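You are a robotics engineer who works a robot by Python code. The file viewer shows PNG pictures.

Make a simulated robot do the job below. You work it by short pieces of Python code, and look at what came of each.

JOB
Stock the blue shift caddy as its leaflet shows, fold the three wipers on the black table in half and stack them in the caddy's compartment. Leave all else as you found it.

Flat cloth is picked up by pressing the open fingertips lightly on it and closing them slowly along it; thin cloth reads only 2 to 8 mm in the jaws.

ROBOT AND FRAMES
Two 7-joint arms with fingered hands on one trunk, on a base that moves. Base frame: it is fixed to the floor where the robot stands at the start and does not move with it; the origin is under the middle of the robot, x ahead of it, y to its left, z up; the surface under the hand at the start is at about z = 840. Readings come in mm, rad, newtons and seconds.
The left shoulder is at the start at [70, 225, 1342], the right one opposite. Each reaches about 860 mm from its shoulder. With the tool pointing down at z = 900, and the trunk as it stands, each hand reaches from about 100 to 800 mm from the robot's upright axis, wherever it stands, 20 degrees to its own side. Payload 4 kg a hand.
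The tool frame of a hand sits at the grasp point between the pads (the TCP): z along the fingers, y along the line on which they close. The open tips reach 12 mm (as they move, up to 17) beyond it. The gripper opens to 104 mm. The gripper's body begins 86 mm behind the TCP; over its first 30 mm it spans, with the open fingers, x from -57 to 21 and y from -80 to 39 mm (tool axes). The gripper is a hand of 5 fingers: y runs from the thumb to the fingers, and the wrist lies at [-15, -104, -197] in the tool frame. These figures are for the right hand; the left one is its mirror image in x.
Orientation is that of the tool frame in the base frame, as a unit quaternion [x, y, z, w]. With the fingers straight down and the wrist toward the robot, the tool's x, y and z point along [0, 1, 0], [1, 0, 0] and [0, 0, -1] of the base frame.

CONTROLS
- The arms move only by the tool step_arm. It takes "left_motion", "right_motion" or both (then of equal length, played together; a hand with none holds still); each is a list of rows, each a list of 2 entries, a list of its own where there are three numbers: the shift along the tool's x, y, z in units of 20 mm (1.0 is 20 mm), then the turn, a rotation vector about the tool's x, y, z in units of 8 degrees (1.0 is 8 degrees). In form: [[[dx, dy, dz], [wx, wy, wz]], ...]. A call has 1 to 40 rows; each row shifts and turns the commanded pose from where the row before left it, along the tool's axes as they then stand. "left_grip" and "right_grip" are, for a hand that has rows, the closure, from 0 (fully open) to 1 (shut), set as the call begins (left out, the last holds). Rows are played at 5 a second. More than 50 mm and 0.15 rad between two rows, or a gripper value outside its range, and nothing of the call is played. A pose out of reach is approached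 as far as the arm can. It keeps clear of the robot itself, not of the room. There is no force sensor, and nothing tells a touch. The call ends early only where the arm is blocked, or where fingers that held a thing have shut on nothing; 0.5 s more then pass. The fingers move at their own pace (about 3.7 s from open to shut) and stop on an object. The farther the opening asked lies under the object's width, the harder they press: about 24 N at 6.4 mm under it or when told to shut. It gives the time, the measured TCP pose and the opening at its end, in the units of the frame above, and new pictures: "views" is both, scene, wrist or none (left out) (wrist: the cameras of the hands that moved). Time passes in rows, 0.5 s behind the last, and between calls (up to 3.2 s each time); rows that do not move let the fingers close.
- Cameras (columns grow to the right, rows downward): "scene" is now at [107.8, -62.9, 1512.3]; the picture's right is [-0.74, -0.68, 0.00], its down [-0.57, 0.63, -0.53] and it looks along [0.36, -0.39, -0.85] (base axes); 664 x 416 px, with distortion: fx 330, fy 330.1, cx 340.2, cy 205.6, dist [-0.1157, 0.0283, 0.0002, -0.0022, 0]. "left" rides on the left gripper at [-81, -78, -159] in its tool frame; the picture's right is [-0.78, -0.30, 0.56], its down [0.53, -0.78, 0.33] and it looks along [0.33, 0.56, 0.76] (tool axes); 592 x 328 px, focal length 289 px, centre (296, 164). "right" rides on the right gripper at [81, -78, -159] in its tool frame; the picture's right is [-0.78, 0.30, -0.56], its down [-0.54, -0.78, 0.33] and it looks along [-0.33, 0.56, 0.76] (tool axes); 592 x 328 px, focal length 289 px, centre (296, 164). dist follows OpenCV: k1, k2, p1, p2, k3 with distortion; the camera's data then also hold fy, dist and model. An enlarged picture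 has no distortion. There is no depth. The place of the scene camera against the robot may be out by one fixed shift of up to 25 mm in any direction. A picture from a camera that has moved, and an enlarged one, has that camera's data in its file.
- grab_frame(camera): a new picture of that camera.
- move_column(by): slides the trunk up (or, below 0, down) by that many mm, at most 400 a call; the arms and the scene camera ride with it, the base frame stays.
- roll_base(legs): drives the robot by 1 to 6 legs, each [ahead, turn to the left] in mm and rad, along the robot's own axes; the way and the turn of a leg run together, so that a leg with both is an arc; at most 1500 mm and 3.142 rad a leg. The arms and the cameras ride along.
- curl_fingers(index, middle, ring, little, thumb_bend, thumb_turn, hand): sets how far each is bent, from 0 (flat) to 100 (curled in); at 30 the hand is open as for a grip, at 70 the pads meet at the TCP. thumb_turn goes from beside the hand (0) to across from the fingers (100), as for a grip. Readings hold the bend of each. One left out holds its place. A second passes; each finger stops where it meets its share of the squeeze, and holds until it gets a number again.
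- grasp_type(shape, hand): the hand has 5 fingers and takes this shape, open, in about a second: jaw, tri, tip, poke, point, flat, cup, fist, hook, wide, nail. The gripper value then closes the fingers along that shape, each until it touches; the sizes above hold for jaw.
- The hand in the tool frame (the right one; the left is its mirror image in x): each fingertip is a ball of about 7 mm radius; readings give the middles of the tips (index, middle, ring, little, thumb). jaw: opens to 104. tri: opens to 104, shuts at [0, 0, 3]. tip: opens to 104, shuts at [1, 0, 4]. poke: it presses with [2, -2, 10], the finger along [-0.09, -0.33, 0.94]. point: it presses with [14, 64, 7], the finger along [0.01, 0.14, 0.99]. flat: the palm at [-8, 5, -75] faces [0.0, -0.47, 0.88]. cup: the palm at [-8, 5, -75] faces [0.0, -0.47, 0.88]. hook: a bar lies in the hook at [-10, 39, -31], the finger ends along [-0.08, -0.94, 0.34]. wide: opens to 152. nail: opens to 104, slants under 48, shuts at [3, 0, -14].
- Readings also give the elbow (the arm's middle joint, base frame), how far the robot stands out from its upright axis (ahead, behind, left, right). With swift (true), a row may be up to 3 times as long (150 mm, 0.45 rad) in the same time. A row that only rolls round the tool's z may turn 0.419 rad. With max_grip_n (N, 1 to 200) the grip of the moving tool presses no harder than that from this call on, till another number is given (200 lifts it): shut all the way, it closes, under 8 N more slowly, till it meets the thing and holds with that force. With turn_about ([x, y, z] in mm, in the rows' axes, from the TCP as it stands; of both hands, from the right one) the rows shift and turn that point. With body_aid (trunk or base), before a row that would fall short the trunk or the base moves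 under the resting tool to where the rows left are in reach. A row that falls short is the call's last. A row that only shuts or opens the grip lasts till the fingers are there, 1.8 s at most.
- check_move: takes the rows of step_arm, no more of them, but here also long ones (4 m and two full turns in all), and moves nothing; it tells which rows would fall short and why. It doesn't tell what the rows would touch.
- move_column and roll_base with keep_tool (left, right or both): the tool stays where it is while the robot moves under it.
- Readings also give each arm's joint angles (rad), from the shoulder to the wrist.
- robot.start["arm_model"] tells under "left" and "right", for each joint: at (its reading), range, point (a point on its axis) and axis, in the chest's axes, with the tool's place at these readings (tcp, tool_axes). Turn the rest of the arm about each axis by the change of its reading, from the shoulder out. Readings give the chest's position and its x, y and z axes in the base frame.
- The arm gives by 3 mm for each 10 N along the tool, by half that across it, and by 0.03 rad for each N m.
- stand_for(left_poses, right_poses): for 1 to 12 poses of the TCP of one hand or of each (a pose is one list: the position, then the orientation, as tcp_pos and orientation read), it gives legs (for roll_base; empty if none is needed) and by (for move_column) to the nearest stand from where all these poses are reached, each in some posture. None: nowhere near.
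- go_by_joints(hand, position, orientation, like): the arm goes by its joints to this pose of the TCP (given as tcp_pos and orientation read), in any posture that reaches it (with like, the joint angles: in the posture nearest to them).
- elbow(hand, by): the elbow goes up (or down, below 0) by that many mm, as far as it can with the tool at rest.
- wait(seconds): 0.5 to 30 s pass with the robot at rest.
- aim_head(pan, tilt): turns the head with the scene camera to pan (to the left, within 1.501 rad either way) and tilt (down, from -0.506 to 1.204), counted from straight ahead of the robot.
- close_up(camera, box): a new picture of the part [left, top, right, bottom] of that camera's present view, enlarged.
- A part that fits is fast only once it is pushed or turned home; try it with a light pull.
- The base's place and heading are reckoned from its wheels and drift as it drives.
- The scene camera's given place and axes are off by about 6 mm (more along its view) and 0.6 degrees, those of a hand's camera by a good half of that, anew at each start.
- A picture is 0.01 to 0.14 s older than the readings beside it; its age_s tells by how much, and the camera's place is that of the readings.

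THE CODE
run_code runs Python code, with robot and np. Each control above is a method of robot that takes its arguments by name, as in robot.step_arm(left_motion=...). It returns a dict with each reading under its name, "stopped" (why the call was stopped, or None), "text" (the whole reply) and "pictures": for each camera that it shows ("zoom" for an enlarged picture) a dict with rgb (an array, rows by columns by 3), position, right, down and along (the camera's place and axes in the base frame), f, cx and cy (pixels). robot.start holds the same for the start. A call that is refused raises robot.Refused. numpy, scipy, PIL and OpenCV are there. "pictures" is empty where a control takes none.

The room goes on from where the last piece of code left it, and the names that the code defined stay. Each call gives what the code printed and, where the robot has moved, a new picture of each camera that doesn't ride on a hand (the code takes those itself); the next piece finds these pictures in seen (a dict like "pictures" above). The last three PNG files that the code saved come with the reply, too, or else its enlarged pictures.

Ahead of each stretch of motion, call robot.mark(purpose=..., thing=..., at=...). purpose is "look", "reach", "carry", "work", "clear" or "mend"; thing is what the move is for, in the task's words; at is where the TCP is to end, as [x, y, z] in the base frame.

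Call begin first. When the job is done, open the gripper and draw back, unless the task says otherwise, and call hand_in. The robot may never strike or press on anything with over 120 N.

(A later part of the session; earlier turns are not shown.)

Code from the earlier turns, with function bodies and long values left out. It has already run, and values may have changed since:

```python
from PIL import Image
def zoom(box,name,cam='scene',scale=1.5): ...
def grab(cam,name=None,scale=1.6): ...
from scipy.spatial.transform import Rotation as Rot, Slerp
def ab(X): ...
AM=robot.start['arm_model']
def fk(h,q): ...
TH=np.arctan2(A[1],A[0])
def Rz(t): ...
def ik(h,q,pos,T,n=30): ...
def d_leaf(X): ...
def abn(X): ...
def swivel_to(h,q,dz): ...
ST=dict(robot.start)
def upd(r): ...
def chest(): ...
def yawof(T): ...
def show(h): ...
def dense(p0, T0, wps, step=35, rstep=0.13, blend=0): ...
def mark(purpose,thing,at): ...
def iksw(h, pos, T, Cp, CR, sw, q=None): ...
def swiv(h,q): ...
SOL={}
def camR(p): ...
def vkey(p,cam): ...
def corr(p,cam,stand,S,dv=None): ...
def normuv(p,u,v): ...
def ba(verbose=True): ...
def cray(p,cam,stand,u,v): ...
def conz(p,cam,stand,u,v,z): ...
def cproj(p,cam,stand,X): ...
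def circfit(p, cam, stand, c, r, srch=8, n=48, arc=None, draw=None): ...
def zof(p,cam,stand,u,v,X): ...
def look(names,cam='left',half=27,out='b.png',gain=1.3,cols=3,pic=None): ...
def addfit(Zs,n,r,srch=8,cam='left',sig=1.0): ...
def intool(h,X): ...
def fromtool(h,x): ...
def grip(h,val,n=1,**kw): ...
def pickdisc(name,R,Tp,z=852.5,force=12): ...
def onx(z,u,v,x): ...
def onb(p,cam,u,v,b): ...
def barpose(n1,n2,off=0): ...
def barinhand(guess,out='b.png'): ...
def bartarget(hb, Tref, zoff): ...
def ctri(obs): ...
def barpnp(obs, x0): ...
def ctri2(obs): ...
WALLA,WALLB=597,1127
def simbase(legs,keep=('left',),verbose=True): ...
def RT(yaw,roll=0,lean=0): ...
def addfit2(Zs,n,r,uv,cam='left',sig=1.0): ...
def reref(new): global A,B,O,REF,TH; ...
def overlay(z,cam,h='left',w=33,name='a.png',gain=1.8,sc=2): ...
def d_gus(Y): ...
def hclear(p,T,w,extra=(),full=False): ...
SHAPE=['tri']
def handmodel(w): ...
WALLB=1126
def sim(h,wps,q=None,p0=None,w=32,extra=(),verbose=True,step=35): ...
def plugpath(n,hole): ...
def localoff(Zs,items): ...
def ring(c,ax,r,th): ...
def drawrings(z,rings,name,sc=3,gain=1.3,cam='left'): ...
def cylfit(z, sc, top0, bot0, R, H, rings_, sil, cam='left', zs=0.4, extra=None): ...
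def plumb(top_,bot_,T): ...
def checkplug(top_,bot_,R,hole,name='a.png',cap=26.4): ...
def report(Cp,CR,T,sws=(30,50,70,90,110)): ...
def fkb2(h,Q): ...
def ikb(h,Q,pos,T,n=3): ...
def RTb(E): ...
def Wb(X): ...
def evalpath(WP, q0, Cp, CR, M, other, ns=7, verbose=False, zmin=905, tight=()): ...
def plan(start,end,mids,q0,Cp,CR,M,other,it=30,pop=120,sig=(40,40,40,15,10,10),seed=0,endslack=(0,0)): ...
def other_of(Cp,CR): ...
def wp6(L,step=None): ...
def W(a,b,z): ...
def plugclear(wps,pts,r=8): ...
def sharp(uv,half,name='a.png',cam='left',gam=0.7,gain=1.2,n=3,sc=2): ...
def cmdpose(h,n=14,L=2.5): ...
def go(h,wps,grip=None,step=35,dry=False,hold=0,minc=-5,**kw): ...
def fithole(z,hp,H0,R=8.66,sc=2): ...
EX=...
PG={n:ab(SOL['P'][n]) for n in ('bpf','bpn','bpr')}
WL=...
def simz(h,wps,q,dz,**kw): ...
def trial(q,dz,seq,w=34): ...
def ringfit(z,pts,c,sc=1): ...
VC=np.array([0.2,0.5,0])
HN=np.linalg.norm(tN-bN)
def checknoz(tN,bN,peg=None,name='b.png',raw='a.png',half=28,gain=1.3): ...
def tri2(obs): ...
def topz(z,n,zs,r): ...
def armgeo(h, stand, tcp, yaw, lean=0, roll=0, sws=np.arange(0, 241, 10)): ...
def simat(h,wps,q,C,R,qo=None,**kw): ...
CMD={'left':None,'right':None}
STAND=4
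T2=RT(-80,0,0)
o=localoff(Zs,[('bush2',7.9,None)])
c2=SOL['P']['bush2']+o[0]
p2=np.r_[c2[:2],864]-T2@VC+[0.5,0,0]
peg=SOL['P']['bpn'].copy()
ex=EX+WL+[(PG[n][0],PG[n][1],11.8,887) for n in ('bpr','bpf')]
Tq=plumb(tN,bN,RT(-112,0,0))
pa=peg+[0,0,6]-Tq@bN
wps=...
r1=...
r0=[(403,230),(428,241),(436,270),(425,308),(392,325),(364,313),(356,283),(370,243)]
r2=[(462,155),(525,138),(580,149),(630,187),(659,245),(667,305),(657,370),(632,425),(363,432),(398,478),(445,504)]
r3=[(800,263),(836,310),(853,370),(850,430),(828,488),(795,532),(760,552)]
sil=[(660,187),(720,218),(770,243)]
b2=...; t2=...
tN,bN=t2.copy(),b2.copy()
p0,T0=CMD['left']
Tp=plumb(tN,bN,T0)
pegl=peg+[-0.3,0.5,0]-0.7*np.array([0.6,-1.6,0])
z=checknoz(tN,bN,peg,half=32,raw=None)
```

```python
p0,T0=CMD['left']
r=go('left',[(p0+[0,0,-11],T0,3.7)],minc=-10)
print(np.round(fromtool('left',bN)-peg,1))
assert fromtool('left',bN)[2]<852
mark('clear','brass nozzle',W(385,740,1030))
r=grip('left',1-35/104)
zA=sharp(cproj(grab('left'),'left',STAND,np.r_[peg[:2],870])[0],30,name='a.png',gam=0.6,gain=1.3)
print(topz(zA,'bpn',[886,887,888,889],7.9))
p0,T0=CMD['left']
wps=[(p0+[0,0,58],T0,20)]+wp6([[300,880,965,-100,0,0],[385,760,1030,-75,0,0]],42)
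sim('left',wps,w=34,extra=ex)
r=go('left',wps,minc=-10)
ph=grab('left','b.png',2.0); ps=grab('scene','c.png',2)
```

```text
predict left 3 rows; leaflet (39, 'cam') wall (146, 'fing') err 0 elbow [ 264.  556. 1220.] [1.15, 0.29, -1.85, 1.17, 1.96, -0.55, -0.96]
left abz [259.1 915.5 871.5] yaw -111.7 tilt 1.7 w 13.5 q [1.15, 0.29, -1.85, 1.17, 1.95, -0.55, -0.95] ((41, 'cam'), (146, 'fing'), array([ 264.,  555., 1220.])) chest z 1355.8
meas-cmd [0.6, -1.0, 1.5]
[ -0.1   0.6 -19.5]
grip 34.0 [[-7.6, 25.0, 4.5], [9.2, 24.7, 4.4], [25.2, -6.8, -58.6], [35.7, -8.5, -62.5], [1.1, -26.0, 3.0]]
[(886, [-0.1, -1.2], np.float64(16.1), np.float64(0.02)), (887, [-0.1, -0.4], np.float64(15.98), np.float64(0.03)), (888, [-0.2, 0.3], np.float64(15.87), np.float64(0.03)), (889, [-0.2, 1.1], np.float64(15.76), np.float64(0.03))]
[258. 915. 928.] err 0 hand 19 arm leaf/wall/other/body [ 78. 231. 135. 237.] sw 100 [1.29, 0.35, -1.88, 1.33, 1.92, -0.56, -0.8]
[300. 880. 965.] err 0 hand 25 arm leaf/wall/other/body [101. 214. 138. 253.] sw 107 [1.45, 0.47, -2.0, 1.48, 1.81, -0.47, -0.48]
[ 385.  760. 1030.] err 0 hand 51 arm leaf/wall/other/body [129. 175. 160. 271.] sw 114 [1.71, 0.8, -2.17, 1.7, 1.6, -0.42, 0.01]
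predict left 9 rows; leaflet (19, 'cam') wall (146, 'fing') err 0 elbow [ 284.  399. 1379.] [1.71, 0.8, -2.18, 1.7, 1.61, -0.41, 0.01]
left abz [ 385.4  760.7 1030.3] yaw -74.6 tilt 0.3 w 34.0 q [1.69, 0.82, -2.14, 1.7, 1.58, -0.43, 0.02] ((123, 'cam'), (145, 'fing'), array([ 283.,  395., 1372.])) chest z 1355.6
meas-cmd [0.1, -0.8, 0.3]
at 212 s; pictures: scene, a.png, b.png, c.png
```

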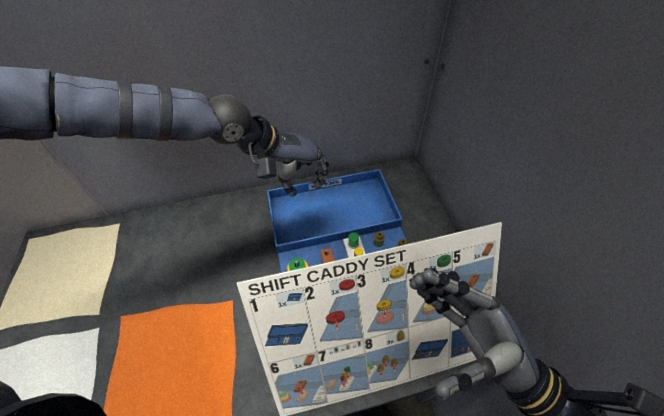

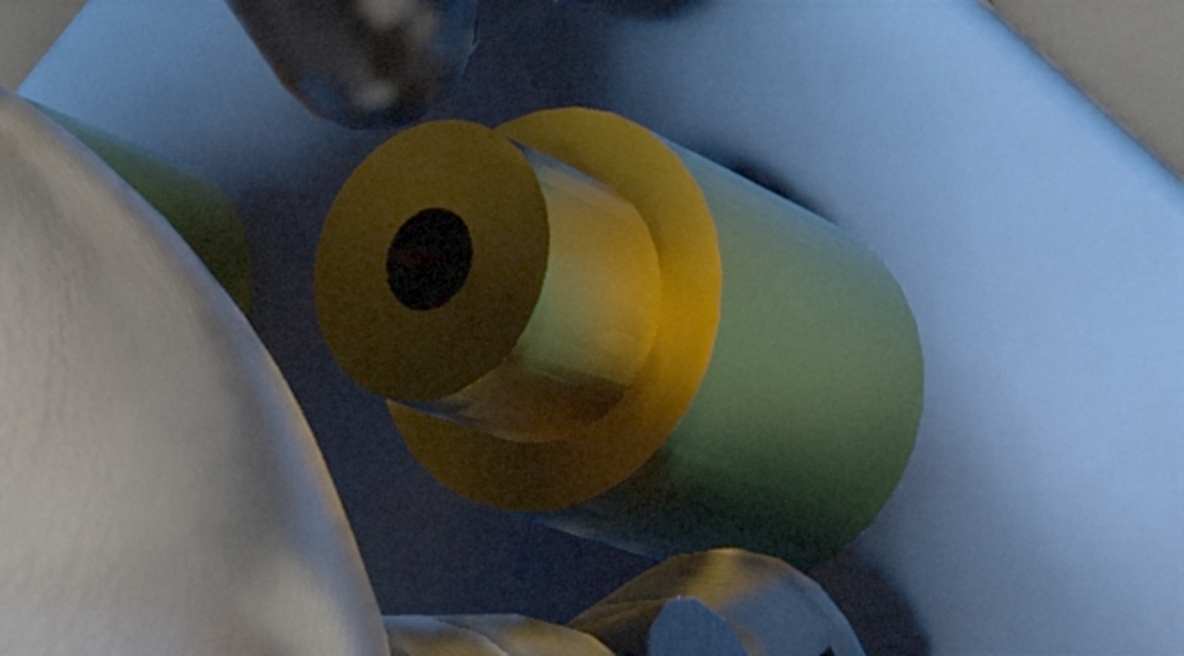

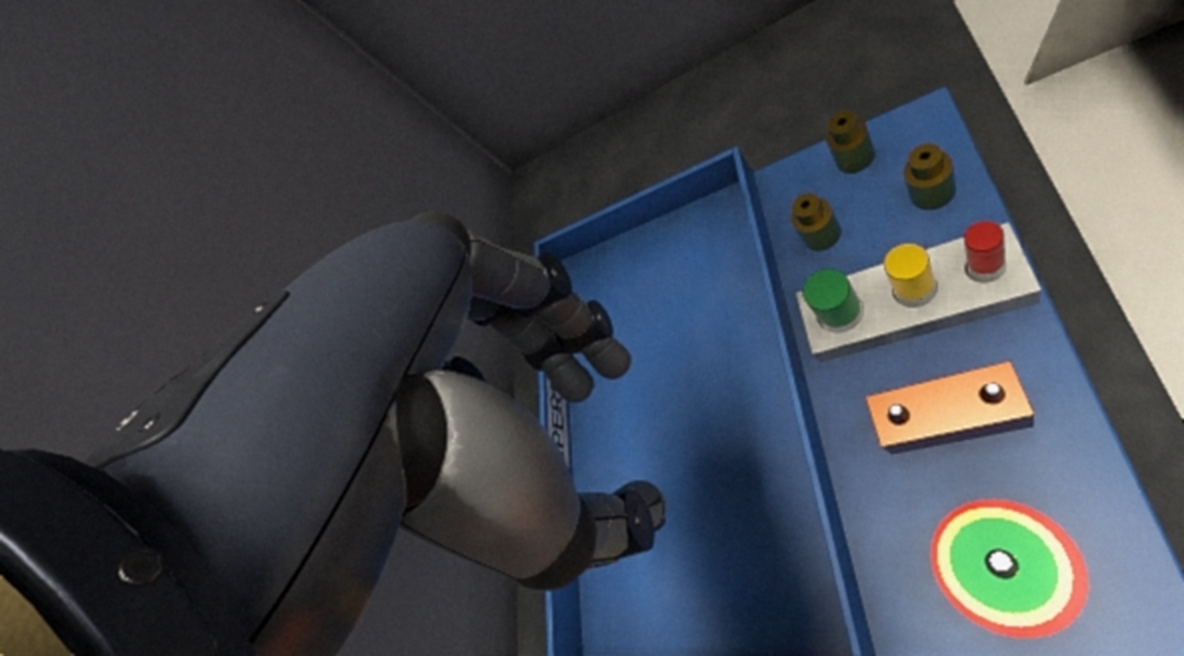

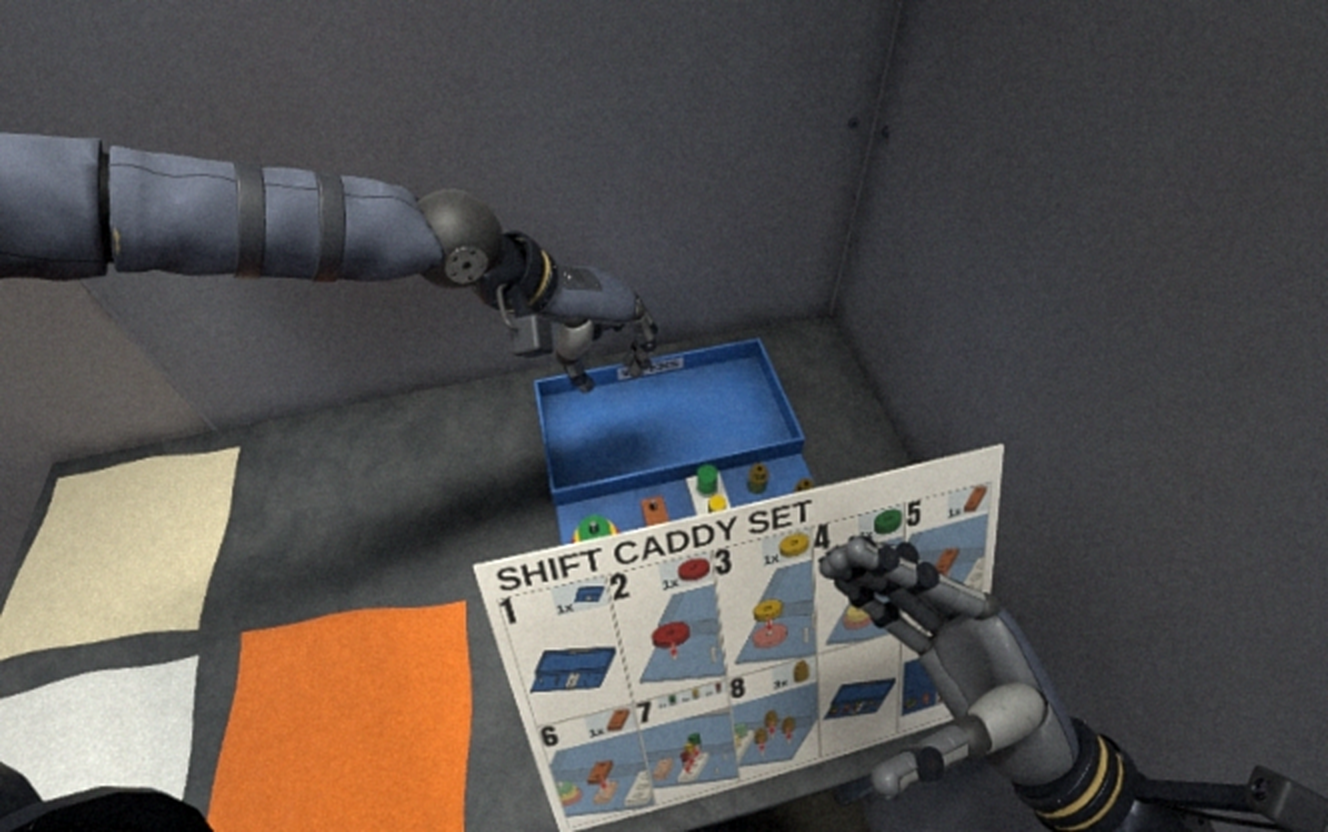

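```python
SX={'left':1,'right':-1}
def hmodel(h,w):
    old=SHAPE[0]; SHAPE[0]='jaw'; M_=handmodel(w).copy(); SHAPE[0]=old; M_[:,0]*=SX[h]; return M_
def body_s(h,q,C,R,w):
    tcp,T,P_,Ax=fk(h,q); M_=hmodel(h,w)
    Z=np.vstack([P_[1]+np.linspace(0,1,6)[:,None]*(P_[3]-P_[1]),P_[3]+np.linspace(0.1,1,10)[:,None]*(P_[5]-P_[3]),tcp+M_[:,:3]@T.T]); r_=np.r_[[66]*6,58-13*np.linspace(0.1,1,10),M_[:,3]]
    J=np.vstack([np.cross(Ax,tcp-P_).T/300,Ax.T])
    return Z,Z@R.T+C,r_,np.linalg.svd(J)[1][-1]
class Sim:
    def __init__(s,o=None):
        if o is None: s.C,s.R=chest(); s.q={h:np.array(ST[h+'_joint angles']) for h in SX}; s.w={h:ST[h+'_gripper_width'] for h in SX}
        else: s.C,s.R,s.q,s.w=o.C.copy(),o.R.copy(),{h:o.q[h].copy() for h in SX},dict(o.w)
        s.v=True; s.log=[]; s.reset()
    def reset(s): s.m={h:np.full(7,999.) for h in SX}; s.err=0
    def pose(s,h): t,T,_,_=fk(h,s.q[h]); return s.C+s.R@t,s.R@T
    def acc(s):
        D={h:body_s(h,s.q[h],s.C,s.R,s.w[h]) for h in SX}
        oo=(np.linalg.norm(D['left'][1][6:,None]-D['right'][1][None,6:],axis=2)-D['left'][2][6:,None]-D['right'][2][None,6:]).min()
        for h in SX:
            Z,X,r_,sv=D[h]; Y=abn(X); rg=np.array(AM[h]['range'])
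            body=np.sqrt(np.maximum(0,np.abs(Z[6:,0])-120)**2+np.maximum(0,np.abs(Z[6:,1])-140)**2+np.maximum(0,Z[6:,2]-250)**2)-r_[6:]
            s.m[h]=np.minimum(s.m[h],[(np.minimum(d_leaf(Y),d_gus(Y))-r_).min(),(np.minimum(WALLA-Y[:,0],WALLB-Y[:,1])-r_).min(),oo,body.min(),100*np.minimum(s.q[h]-rg[:,0],rg[:,1]-s.q[h]).min(),100*sv,100*(1.7-abs(s.q[h][5]))])
    def out(s,tag):
        s.log.append((s.m['left'].copy(),s.m['right'].copy(),s.err))
        if s.v:
            print(tag,'| stand',ab(s.C).round().tolist(),'%.0f'%np.degrees(np.arctan2(s.R[1,0],s.R[0,0])-TH),'err %.0f'%s.err)
            for h in SX: p,T=s.pose(h); print('   ',h[0],ab(p).round().astype(int).tolist(),'y%.0f'%yawof(T),'leaf/wall/oth/body/lim/sv/q6',s.m[h].round().astype(int).tolist(),'sw',swiv(h,s.q[h]),np.round(s.q[h],2).tolist())
        s.reset(); return s
    def arms(s,L=None,R=None,tag='arms',step=20):
        W_={'left':L,'right':R}; n=len(L or R)
        for k in range(n):
            st={h:s.pose(h) for h in SX if W_[h]}
            m=max(len(dense(*st[h],[W_[h][k][:2]],step)) for h in st)
            sl={h:Slerp([0,1],Rot.from_matrix([st[h][1],W_[h][k][1]])) for h in st}
            for i in range(1,m+1):
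                for h in st:
                    p=st[h][0]+(W_[h][k][0]-st[h][0])*i/m; s.q[h],e=ik(h,s.q[h],s.R.T@(p-s.C),s.R.T@sl[h](i/m).as_matrix()); s.err=max(s.err,e)
                s.acc()
            s.out(tag+str(k))
        return s
    def base(s,legs,keep=()):
        ps_={h:s.pose(h) for h in keep}; th=np.arctan2(s.R[1,0],s.R[0,0])
        for d,t in legs:
            n=int(max(abs(d)/25,abs(t)/0.06))+1
            for i in range(n):
                s.C=s.C+d/n*np.array([np.cos(th+t/n/2),np.sin(th+t/n/2),0]); th+=t/n; s.R=Rz(th)
                for h in keep: s.q[h],e=ik(h,s.q[h],s.R.T@(ps_[h][0]-s.C),s.R.T@ps_[h][1]); s.err=max(s.err,e)
                s.acc()
            s.out('leg')
        return s
    def col(s,dz):
        for i in range(4): s.C=s.C+[0,0,dz/4]; s.acc()
        return s.out('col')
    def elbow(s,h,dz):
        n=int(abs(dz)/15)+1
        for i in range(n): s.q[h]=swivel_to(h,s.q[h],dz/n); s.acc()
        return s.out('elbow')
S=Sim().col(85).base([[0,0.72]])
S1=Sim(S).arms(wp6([[220,330,1100,-15,0,0],[157,312,900,0,0,0]]),wp6([[150,570,1150,0,0,20],[157,535,900,0,0,0]]))
for z_ in (900,1000,1100,1200):
    g=armgeo('right',(-192,669,15,1440),(157,535,z_),0,sws=np.arange(0,151,15)); print(z_,g[0].round(),g[1].round(),g[2].round())
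```

```text
col | stand [-192.0, 670.0, 1441.0] -26 err 0
    l [386, 760, 1115] y-74 leaf/wall/oth/body/lim/sv/q6 [139, 150, 222, 298, 43, 16, 127] sw 113 [1.69, 0.82, -2.14, 1.7, 1.58, -0.43, 0.02]
    r [19, 845, 1266] y-13 leaf/wall/oth/body/lim/sv/q6 [96, 82, 222, 81, 25, 44, 67] sw 23 [-0.6, 0.22, 0.02, 2.27, 2.12, -1.03, 0.03]
leg | stand [-192.0, 670.0, 1441.0] 15 err 0
    l [303, 357, 1115] y-33 leaf/wall/oth/body/lim/sv/q6 [189, 139, 222, 298, 43, 16, 127] sw 113 [1.69, 0.82, -2.14, 1.7, 1.58, -0.43, 0.02]
    r [83, 662, 1266] y28 leaf/wall/oth/body/lim/sv/q6 [63, 79, 222, 81, 25, 44, 67] sw 23 [-0.6, 0.22, 0.02, 2.27, 2.12, -1.03, 0.03]
arms0 | stand [-192.0, 670.0, 1441.0] 15 err 106
    l [220, 330, 1100] y-15 leaf/wall/oth/body/lim/sv/q6 [271, 234, 95, 232, 38, 15, 110] sw 108 [1.6, 1.08, -2.1, 2.04, 0.83, -0.6, 0.83]
    r [150, 570, 1150] y-0 leaf/wall/oth/body/lim/sv/q6 [-1, 34, 95, -57, 0, 23, 37] sw -33 [-0.41, -0.32, -0.92, 2.22, -1.26, -1.33, 0.66]
arms1 | stand [-192.0, 670.0, 1441.0] 15 err 0
    l [157, 312, 900] y0 leaf/wall/oth/body/lim/sv/q6 [215, 323, 7, 190, 48, 24, 110] sw 111 [0.88, 0.98, -1.87, 1.76, -0.04, -0.6, 1.55]
    r [157, 535, 900] y0 leaf/wall/oth/body/lim/sv/q6 [18, 192, 7, -57, 9, 39, 38] sw -33 [-0.26, -0.31, -0.56, 1.56, -0.91, -1.08, 0.95]
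900 [71. 62. 52. 22. 22. 28. 34. 44. 55. 70. 78.] [194. 194. 194. 194. 194. 194. 194. 194. 194. 194. 194.] [78. 82. 84. 85. 83. 80. 76. 70. 63. 55. 46.]
1000 [111.  81.  40.  16.  43.  80.  95. 107. 118. 123. 123.] [194. 194. 194. 194. 194. 194. 194. 194. 194. 194. 194.] [ 95.  99. 101. 101.  98.  93.  86.  78.  69.  60.  49.]
1100 [121.  69.  28.  26.  75. 140. 173. 188. 194. 194. 194.] [194. 194. 194. 194. 194. 194. 194. 194. 194. 194. 194.] [112. 116. 118. 116. 112. 105.  96.  86.  75.  63.  51.]
1200 [114.  62.  32.  58. 119. 189. 253. 275. 280. 280. 280.] [194. 194. 194. 194. 194. 194. 194. 194. 194. 194. 194.] [128. 133. 135. 131. 125. 115. 104.  92.  80.  67.  54.]
at 212 s; pictures: none, as the robot has not moved
```

```python
mark('look','wipers',W(386,760,1115))
upd(robot.move_column(by=85)); CMD={'left':None,'right':None}
r=upd(robot.aim_head(pan=1.45,tilt=0.75))
pL=r['pictures']['scene']; Image.fromarray(np.clip((pL['rgb']/255)**0.7*255*1.1,0,255).astype('uint8')).resize((1328,832),Image.LANCZOS).save('a.png')
show('left');show('right'); print(ST['trunk travel left (down, up)'])
```

```text
left abz [ 385.3  760.4 1114.9] yaw -74.6 tilt 0.3 w 34.0 q [1.69, 0.82, -2.14, 1.7, 1.58, -0.44, 0.02] ((185, 'cam'), (146, 'fing'), array([ 283.,  395., 1457.])) chest z 1439.7
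right abz [  19.2  844.7 1265.8] yaw -12.8 tilt 110.7 w 103.7 q [-0.6, 0.22, 0.02, 2.27, 2.12, -1.02, 0.03] ((145, 'fing'), (78, 'fore'), array([-406.,  895., 1162.])) chest z 1439.7
[-935.0, 5.0]
at 216 s; pictures: scene, a.png
```

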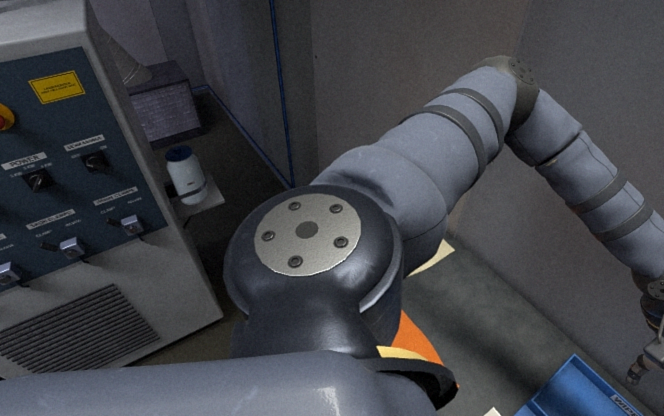

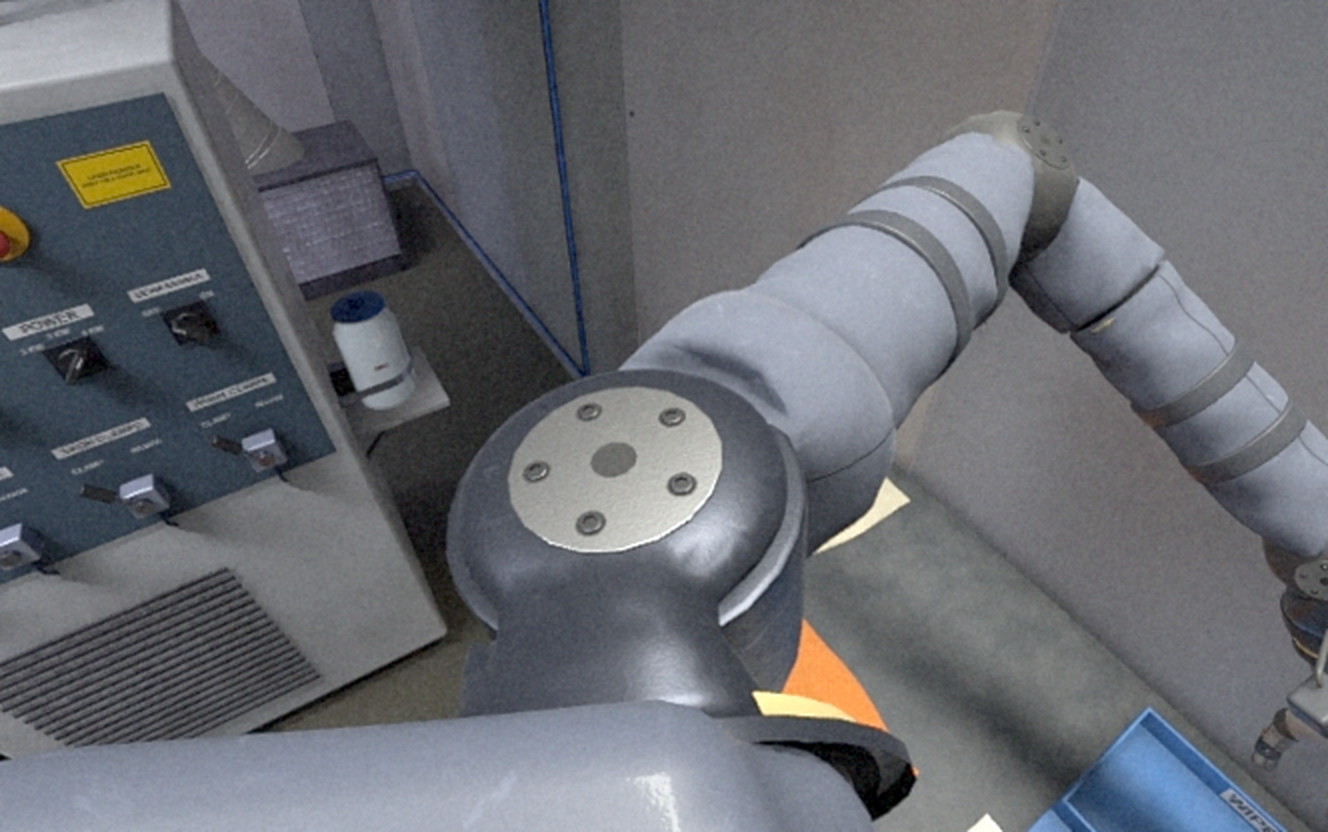

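```python
for uv in [(445,635),(265,731),(350,684),(585,378),(415,175),(400,270),(305,300)]:
    print(uv,ab(conz(pL,'scene',STAND,uv[0]/2,uv[1]/2,0)).round())
c0=conz(pL,'scene',STAND,222.5,317.5,0); c1=conz(pL,'scene',STAND,132.5,365.5,0); nrm=np.cross(c1-c0,[0,0,1]); nrm/=np.linalg.norm(nrm)
for uv in [(172,45),(165,95),(335,453),(190,322),(78,360),(260,450),(140,495),(5,235),(0,95),(230,570)]:
    o_,d=cray(pL,'scene',STAND,uv[0]/2,uv[1]/2); X=o_+d*((c0-o_)@nrm)/(d@nrm); print(uv,ab(X).round())
print(ab(np.array(pL['position'])))
z=zoom([0,0,330,208],'a.png',scale=2)
```

```text
(445, 635) [-157. -454.    0.]
(265, 731) [-641. -435.    0.]
(350, 684) [-420. -449.   -0.]
(585, 378) [  650. -1203.     0.]
(415, 175) [  641. -3509.     0.]
(400, 270) [  262. -2417.     0.]
(305, 300) [ -187. -2415.     0.]
(172, 45) [-150. -454. 1449.]
(165, 95) [-182. -453. 1395.]
(335, 453) [-185. -453.  735.]
(190, 322) [-287. -449. 1084.]
(78, 360) [-442. -443. 1084.]
(260, 450) [-295. -448.  809.]
(140, 495) [-493. -441.  817.]
(5, 235) [-422. -444. 1278.]
(0, 95) [-340. -447. 1430.]
(230, 570) [-458. -442.  565.]
[ -90.1  602.1 1635.4]
at 216 s; pictures: a.png
```

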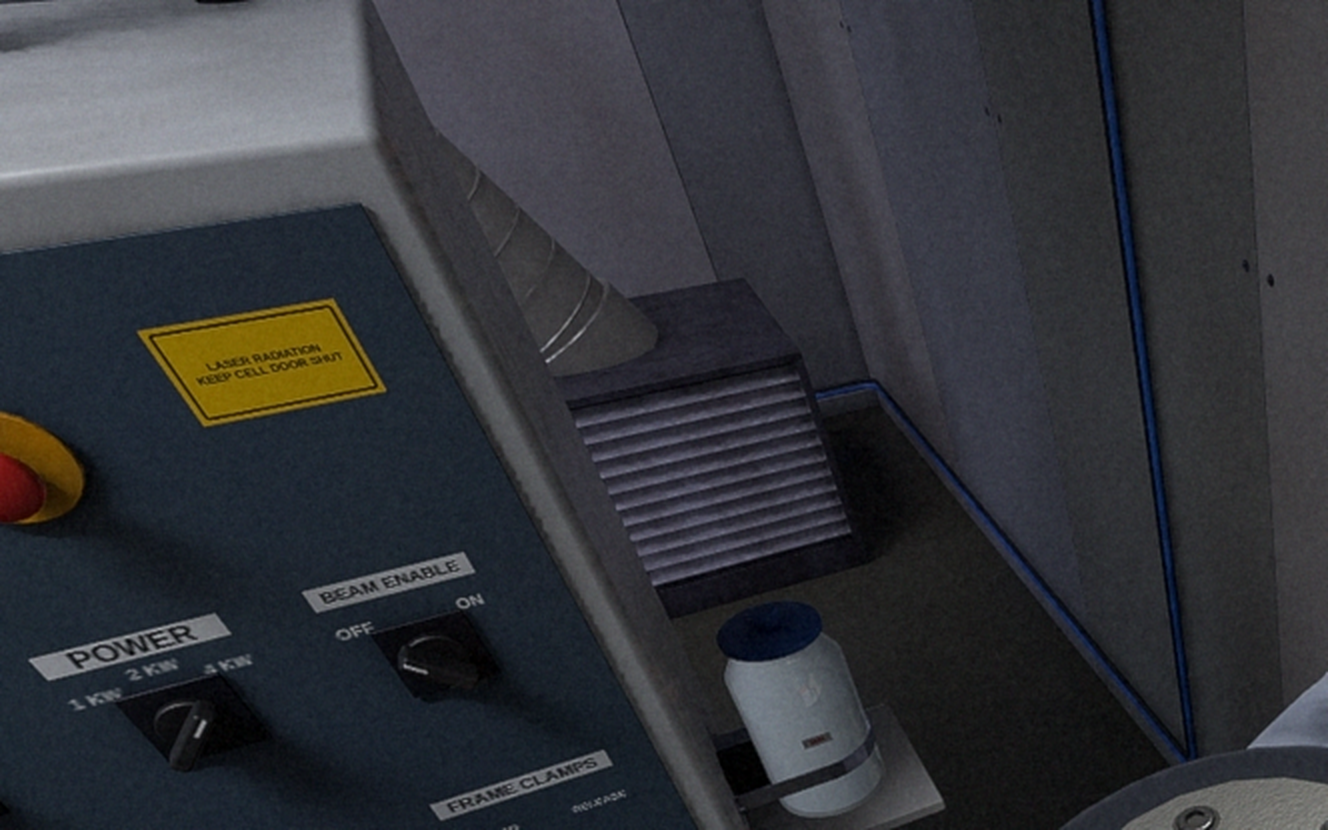

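```python
def jmove(s,h,q1,tag='joints'):
    q0=s.q[h].copy(); p0=s.pose(h)[0]; P_=[]
    for t in np.linspace(0,1,25): s.q[h]=q0+t*(q1-q0); s.acc(); P_.append(s.pose(h)[0])
    P_=np.array(P_); u=P_[-1]-p0; u/=np.linalg.norm(u); dv=np.linalg.norm(np.cross(P_-p0,u),axis=1).max()
    return s.out(tag+' dev %.0f sink %.0f'%(dv,min(P_[0,2],P_[-1,2])-P_[:,2].min()))
Sim.joints=jmove
for turn in (0.72,0.98,1.24):
    S=Sim(); S.v=False; S.base([[0,turn]]); S.arms(wp6([[170,300,1050,-5,0,0]])); S.v=True
    for tgt,sw in (((170,540,1100),120),):
        q1,e=iksw('right',W(*tgt),RT(0),S.C,S.R,sw,q=np.array([1.4,0.4,-2,1.9,0.3,-1,1]))
        print('turn',turn,'e %.1f'%e)
        S2=Sim(S).joints('right',q1).arms(wp6([[157,305,853,0,0,0]]),wp6([[157,540,853,0,0,0]]))
```

```text
turn 0.72 e 0.1
joints dev 285 sink 12 | stand [-192.0, 669.0, 1440.0] 15 err 0
    l [170, 300, 1050] y-5 leaf/wall/oth/body/lim/sv/q6 [267, 368, 44, 205, 41, 25, 106] sw 109 [1.38, 1.21, -2.04, 2.1, 0.47, -0.64, 1.13]
    r [170, 540, 1100] y0 leaf/wall/oth/body/lim/sv/q6 [16, 80, 44, -9, 24, 43, 24] sw 120 [1.74, -0.09, -2.18, 2.05, 1.0, -1.46, 2.56]
arms0 | stand [-192.0, 669.0, 1440.0] 15 err 0
    l [157, 305, 853] y0 leaf/wall/oth/body/lim/sv/q6 [217, 369, 19, 193, 44, 25, 107] sw 113 [0.8, 0.9, -1.85, 1.59, -0.16, -0.52, 1.66]
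    r [157, 540, 853] y-0 leaf/wall/oth/body/lim/sv/q6 [29, 193, 19, 101, 0, 42, 25] sw 117 [1.14, -0.25, -2.57, 1.41, 0.65, -1.24, 2.64]
turn 0.98 e 0.1
joints dev 247 sink 18 | stand [-192.0, 669.0, 1440.0] 30 err 0
    l [170, 300, 1050] y-5 leaf/wall/oth/body/lim/sv/q6 [267, 368, 43, 236, 56, 26, 108] sw 105 [1.41, 0.82, -2.01, 1.91, 0.66, -0.62, 0.98]
    r [170, 540, 1100] y0 leaf/wall/oth/body/lim/sv/q6 [-9, 87, 43, -9, 24, 43, 16] sw 120 [1.74, 0.13, -2.26, 2.23, 0.99, -1.54, 2.76]
arms0 | stand [-192.0, 669.0, 1440.0] 30 err 0
    l [157, 305, 853] y0 leaf/wall/oth/body/lim/sv/q6 [217, 369, 19, 224, 57, 27, 109] sw 100 [0.88, 0.62, -1.84, 1.42, 0.15, -0.45, 1.25]
    r [157, 540, 853] y0 leaf/wall/oth/body/lim/sv/q6 [22, 232, 19, 104, 0, 45, 17] sw 118 [1.16, -0.06, -2.56, 1.57, 0.64, -1.32, 2.84]
turn 1.24 e 0.1
joints dev 225 sink 21 | stand [-192.0, 669.0, 1440.0] 45 err 0
    l [170, 300, 1050] y-5 leaf/wall/oth/body/lim/sv/q6 [267, 368, 42, 253, 56, 23, 115] sw 105 [1.44, 0.45, -2.01, 1.69, 0.88, -0.55, 0.79]
    r [170, 540, 1100] y0 leaf/wall/oth/body/lim/sv/q6 [-24, 115, 42, -14, 4, 41, 9] sw 120 [1.74, 0.35, -2.36, 2.4, 0.96, -1.61, 2.96]
arms0 | stand [-192.0, 669.0, 1440.0] 45 err 0
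    l [157, 305, 853] y0 leaf/wall/oth/body/lim/sv/q6 [217, 369, 19, 205, 56, 21, 115] sw 96 [0.96, 0.3, -1.93, 1.18, 0.46, -0.36, 0.92]
    r [157, 540, 853] y0 leaf/wall/oth/body/lim/sv/q6 [22, 225, 19, 88, 0, 42, 10] sw 115 [1.11, 0.19, -2.52, 1.71, 0.58, -1.42, 3.0]
at 216 s; pictures: none, as the robot has not moved
```

```python
S=Sim().base([[0,0.72],[0,0.5],[0,0.4],[0,0.4],[0,0.3],[330,0],[0,-1.7]])
for h in SX: print(h, ab(S.pose(h)[0]))
```

```text
leg | stand [-192.0, 669.0, 1440.0] 15 err 0
    l [302, 357, 1115] y-33 leaf/wall/oth/body/lim/sv/q6 [189, 140, 222, 298, 43, 16, 126] sw 113 [1.69, 0.82, -2.14, 1.7, 1.58, -0.44, 0.02]
    r [83, 662, 1267] y28 leaf/wall/oth/body/lim/sv/q6 [64, 80, 222, 81, 24, 44, 68] sw 23 [-0.6, 0.22, 0.02, 2.27, 2.12, -1.02, 0.03]
leg | stand [-192.0, 669.0, 1440.0] 44 err 0
    l [92, 158, 1115] y-5 leaf/wall/oth/body/lim/sv/q6 [298, 249, 222, 298, 43, 16, 126] sw 113 [1.69, 0.82, -2.14, 1.7, 1.58, -0.44, 0.02]
    r [46, 531, 1267] y57 leaf/wall/oth/body/lim/sv/q6 [27, 80, 222, 81, 24, 44, 68] sw 23 [-0.6, 0.22, 0.02, 2.27, 2.12, -1.02, 0.03]
leg | stand [-192.0, 669.0, 1440.0] 67 err 0
    l [-129, 87, 1115] y18 leaf/wall/oth/body/lim/sv/q6 [458, 476, 222, 298, 43, 16, 126] sw 113 [1.69, 0.82, -2.14, 1.7, 1.58, -0.44, 0.02]
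    r [-27, 449, 1267] y80 leaf/wall/oth/body/lim/sv/q6 [27, 121, 222, 81, 24, 44, 68] sw 23 [-0.6, 0.22, 0.02, 2.27, 2.12, -1.02, 0.03]
leg | stand [-192.0, 669.0, 1440.0] 90 err 0
    l [-361, 109, 1115] y41 leaf/wall/oth/body/lim/sv/q6 [579, 461, 222, 298, 43, 16, 126] sw 113 [1.69, 0.82, -2.14, 1.7, 1.58, -0.44, 0.02]
    r [-126, 402, 1267] y103 leaf/wall/oth/body/lim/sv/q6 [21, 202, 222, 81, 24, 44, 68] sw 23 [-0.6, 0.22, 0.02, 2.27, 2.12, -1.02, 0.03]
leg | stand [-192.0, 669.0, 1440.0] 107 err 0
    l [-519, 184, 1115] y58 leaf/wall/oth/body/lim/sv/q6 [613, 392, 222, 298, 43, 16, 126] sw 113 [1.69, 0.82, -2.14, 1.7, 1.58, -0.44, 0.02]
    r [-208, 394, 1267] y120 leaf/wall/oth/body/lim/sv/q6 [10, 311, 222, 81, 24, 44, 68] sw 23 [-0.6, 0.22, 0.02, 2.27, 2.12, -1.02, 0.03]
leg | stand [-289.0, 353.0, 1440.0] 107 err 0
    l [-616, -132, 1115] y58 leaf/wall/oth/body/lim/sv/q6 [622, 414, 222, 298, 43, 16, 126] sw 113 [1.69, 0.82, -2.14, 1.7, 1.58, -0.44, 0.02]
    r [-304, 79, 1267] y120 leaf/wall/oth/body/lim/sv/q6 [15, 411, 222, 81, 24, 44, 68] sw 23 [-0.6, 0.22, 0.02, 2.27, 2.12, -1.02, 0.03]
leg | stand [-289.0, 353.0, 1440.0] 10 err 0
    l [234, 92, 1115] y-39 leaf/wall/oth/body/lim/sv/q6 [502, 297, 222, 298, 43, 16, 126] sw 113 [1.69, 0.82, -2.14, 1.7, 1.58, -0.44, 0.02]
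    r [-15, 373, 1267] y23 leaf/wall/oth/body/lim/sv/q6 [158, 395, 222, 81, 24, 44, 68] sw 23 [-0.6, 0.22, 0.02, 2.27, 2.12, -1.02, 0.03]
left [ 234.    92.  1115.3]
right [ -14.9  373.5 1266.5]
at 216 s; pictures: none, as the robot has not moved
```

```python
legs=[[-90,0.45],[0,0.55]]
S=Sim().base(legs+[[0,1.02],[290,0],[0,-1.4]])
mark('reach','wiper',W(150,40,900))
r=upd(robot.roll_base(legs=legs)); show('left'); show('right')
pL2=r['pictures']['scene']; Image.fromarray(np.clip((pL2['rgb']/255)**0.7*255*1.1,0,255).astype('uint8')).resize((1328,832),Image.LANCZOS).save('a.png')
r=upd(robot.aim_head(pan=0.0,tilt=1.1))
pW=r['pictures']['scene']; Image.fromarray(np.clip((pW['rgb']/255)**0.8*255,0,255).astype('uint8')).resize((1328,832),Image.LANCZOS).save('b.png')
pr=grab('right','c.png',2)
```

```text
leg | stand [-279.0, 649.0, 1440.0] -0 err 0
    l [281, 480, 1115] y-49 leaf/wall/oth/body/lim/sv/q6 [159, 155, 222, 298, 43, 16, 126] sw 113 [1.69, 0.82, -2.14, 1.7, 1.58, -0.44, 0.02]
    r [-12, 715, 1267] y13 leaf/wall/oth/body/lim/sv/q6 [136, 92, 222, 81, 24, 44, 68] sw 23 [-0.6, 0.22, 0.02, 2.27, 2.12, -1.02, 0.03]
leg | stand [-279.0, 649.0, 1440.0] 31 err 0
    l [110, 212, 1115] y-17 leaf/wall/oth/body/lim/sv/q6 [182, 259, 222, 298, 43, 16, 126] sw 113 [1.69, 0.82, -2.14, 1.7, 1.58, -0.44, 0.02]
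    r [-17, 566, 1267] y44 leaf/wall/oth/body/lim/sv/q6 [100, 100, 222, 81, 24, 44, 68] sw 23 [-0.6, 0.22, 0.02, 2.27, 2.12, -1.02, 0.03]
leg | stand [-279.0, 649.0, 1440.0] 90 err 0
    l [-448, 89, 1115] y41 leaf/wall/oth/body/lim/sv/q6 [412, 454, 222, 298, 43, 16, 126] sw 113 [1.69, 0.82, -2.14, 1.7, 1.58, -0.44, 0.02]
    r [-213, 382, 1267] y103 leaf/wall/oth/body/lim/sv/q6 [84, 114, 222, 81, 24, 44, 68] sw 23 [-0.6, 0.22, 0.02, 2.27, 2.12, -1.02, 0.03]
leg | stand [-279.0, 359.0, 1440.0] 90 err 0
    l [-447, -201, 1115] y41 leaf/wall/oth/body/lim/sv/q6 [687, 506, 222, 298, 43, 16, 126] sw 113 [1.69, 0.82, -2.14, 1.7, 1.58, -0.44, 0.02]
    r [-212, 92, 1267] y103 leaf/wall/oth/body/lim/sv/q6 [90, 341, 222, 81, 24, 44, 68] sw 23 [-0.6, 0.22, 0.02, 2.27, 2.12, -1.02, 0.03]
leg | stand [-279.0, 359.0, 1440.0] 10 err 0
    l [245, 97, 1115] y-39 leaf/wall/oth/body/lim/sv/q6 [499, 286, 222, 298, 43, 16, 126] sw 113 [1.69, 0.82, -2.14, 1.7, 1.58, -0.44, 0.02]
    r [-4, 379, 1267] y23 leaf/wall/oth/body/lim/sv/q6 [147, 390, 222, 81, 24, 44, 68] sw 23 [-0.6, 0.22, 0.02, 2.27, 2.12, -1.02, 0.03]
left abz [ 114.5  215.4 1114.6] yaw -17.9 tilt 0.1 w 34.0 q [1.68, 0.82, -2.13, 1.7, 1.58, -0.44, 0.02] ((383, 'fing'), (419, 'fing'), array([-248.,  100., 1456.])) chest z 1439.7
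right abz [ -15.7  568.1 1266.2] yaw 43.9 tilt 110.7 w 103.7 q [-0.6, 0.22, 0.02, 2.27, 2.12, -1.02, 0.03] ((96, 'fore'), (103, 'upper'), array([-207.,  951., 1162.])) chest z 1439.7
at 221 s; pictures: scene, a.png, b.png, c.png
```

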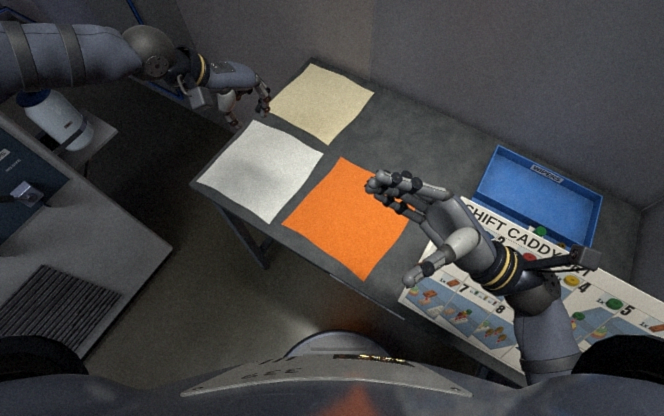

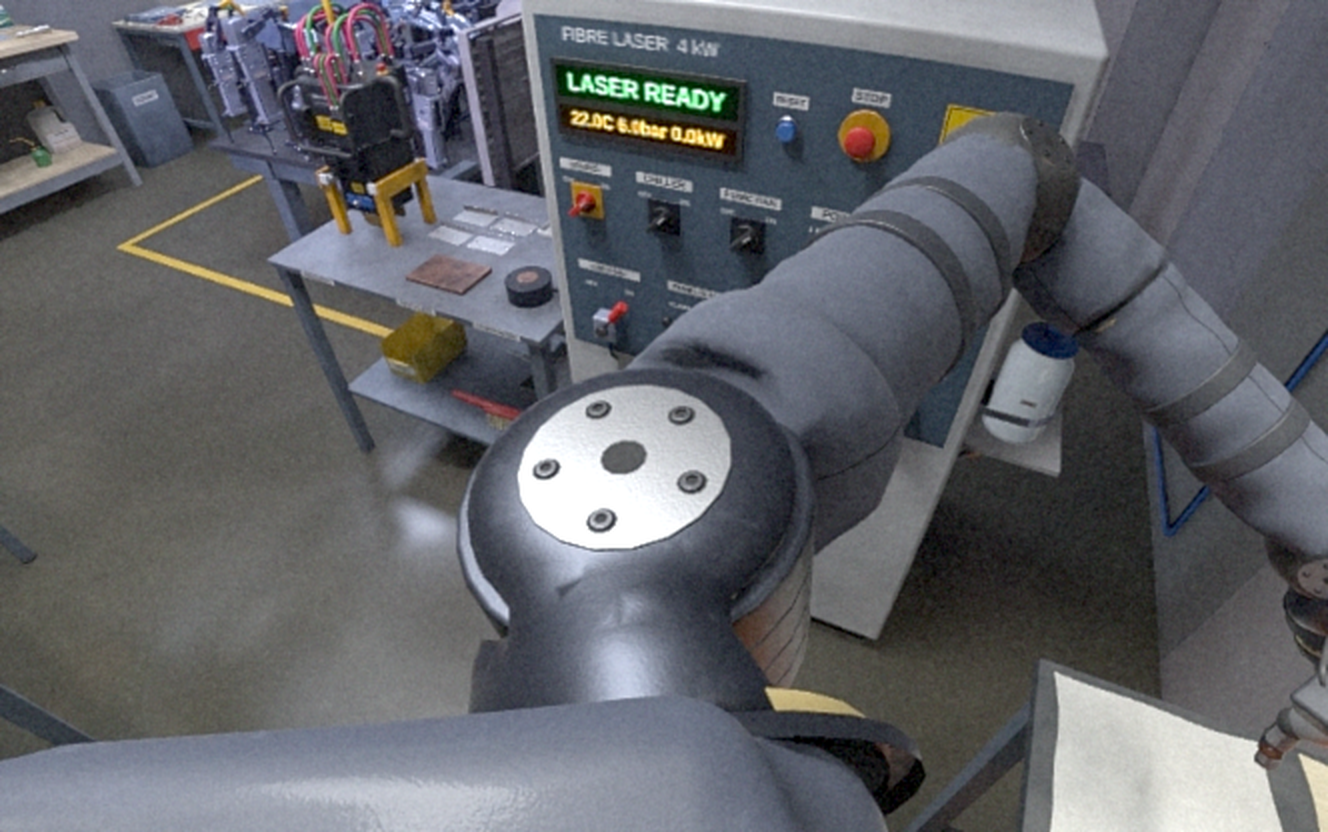

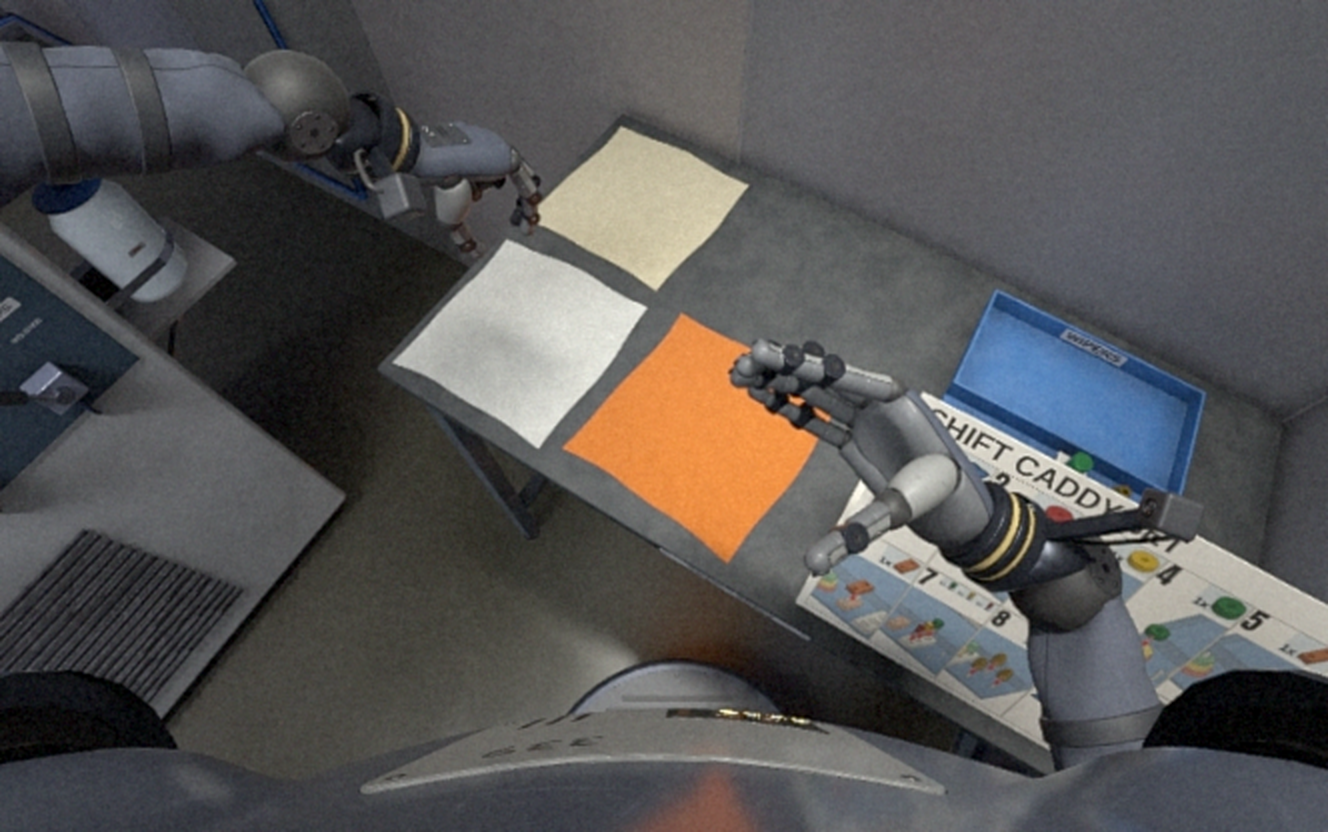

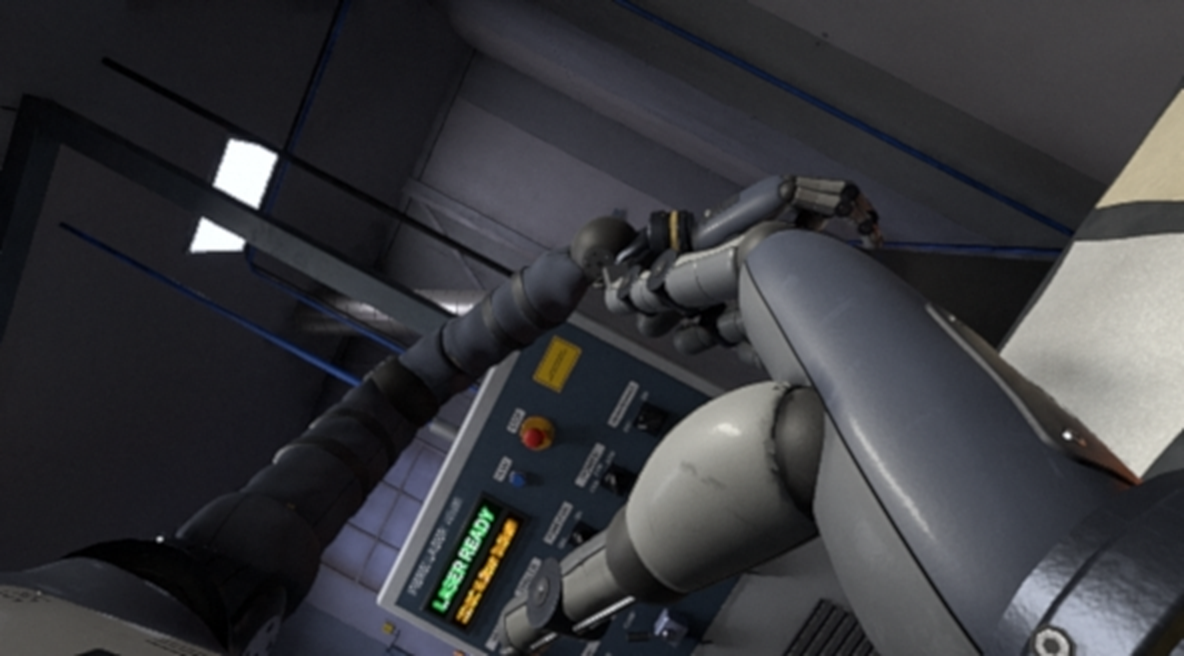

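```python
STAND=5; SOL['stand'][5]=np.zeros(3)
f_=lambda p,u,v,z_: ab(conz(p,'scene',STAND,u/2,v/2,z_)).round().tolist()
print('leg foot',f_(pW,528,537,0),'right leg',f_(pW,965,745,300))
Cp,CR=chest()
for zz in (200,300,400): print(zz,[np.round(CR.T@(conz(pW,'scene',STAND,u/2,v/2,zz)-Cp))[:2].tolist() for u,v in ((570,712),(620,671),(680,659),(740,675),(783,712))])
for zz in (700,750,800): print('handle',zz,f_(pW,660,549,zz),f_(pW,808,638,zz))
print('floor things',[f_(pL2,u,v,0) for u,v in ((368,450),(30,558),(0,700),(875,640),(810,620))])
Z5s=look(['cBL','cBR','lfTL','cMR'],cam='scene',pic=pW,out='a.png',half=20,cols=2)
zw=zoom([180,40,400,240],'b.png',scale=2)
zo=zoom([260,140,440,300],'c.png',scale=2)
```

```text
leg foot [29.0, 28.0, 0.0] right leg [75.0, 1052.0, 300.0]
200 [[169.0, 211.0], [248.0, 115.0], [271.0, -6.0], [239.0, -126.0], [168.0, -209.0]]
300 [[166.0, 196.0], [239.0, 106.0], [261.0, -6.0], [231.0, -117.0], [165.0, -194.0]]
400 [[162.0, 180.0], [230.0, 98.0], [250.0, -6.0], [223.0, -109.0], [161.0, -180.0]]
handle 700 [23.0, 441.0, 700.0] [19.0, 673.0, 700.0]
handle 750 [12.0, 449.0, 750.0] [9.0, 668.0, 750.0]
handle 800 [1.0, 458.0, 800.0] [-2.0, 663.0, 800.0]
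floor things [[-1887.0, -444.0, -0.0], [-2578.0, 386.0, 0.0], [-2170.0, 689.0, 0.0], [-134.0, -452.0, 0.0], [-314.0, -442.0, 0.0]]
at 221 s; pictures: a.png, b.png, c.png
```

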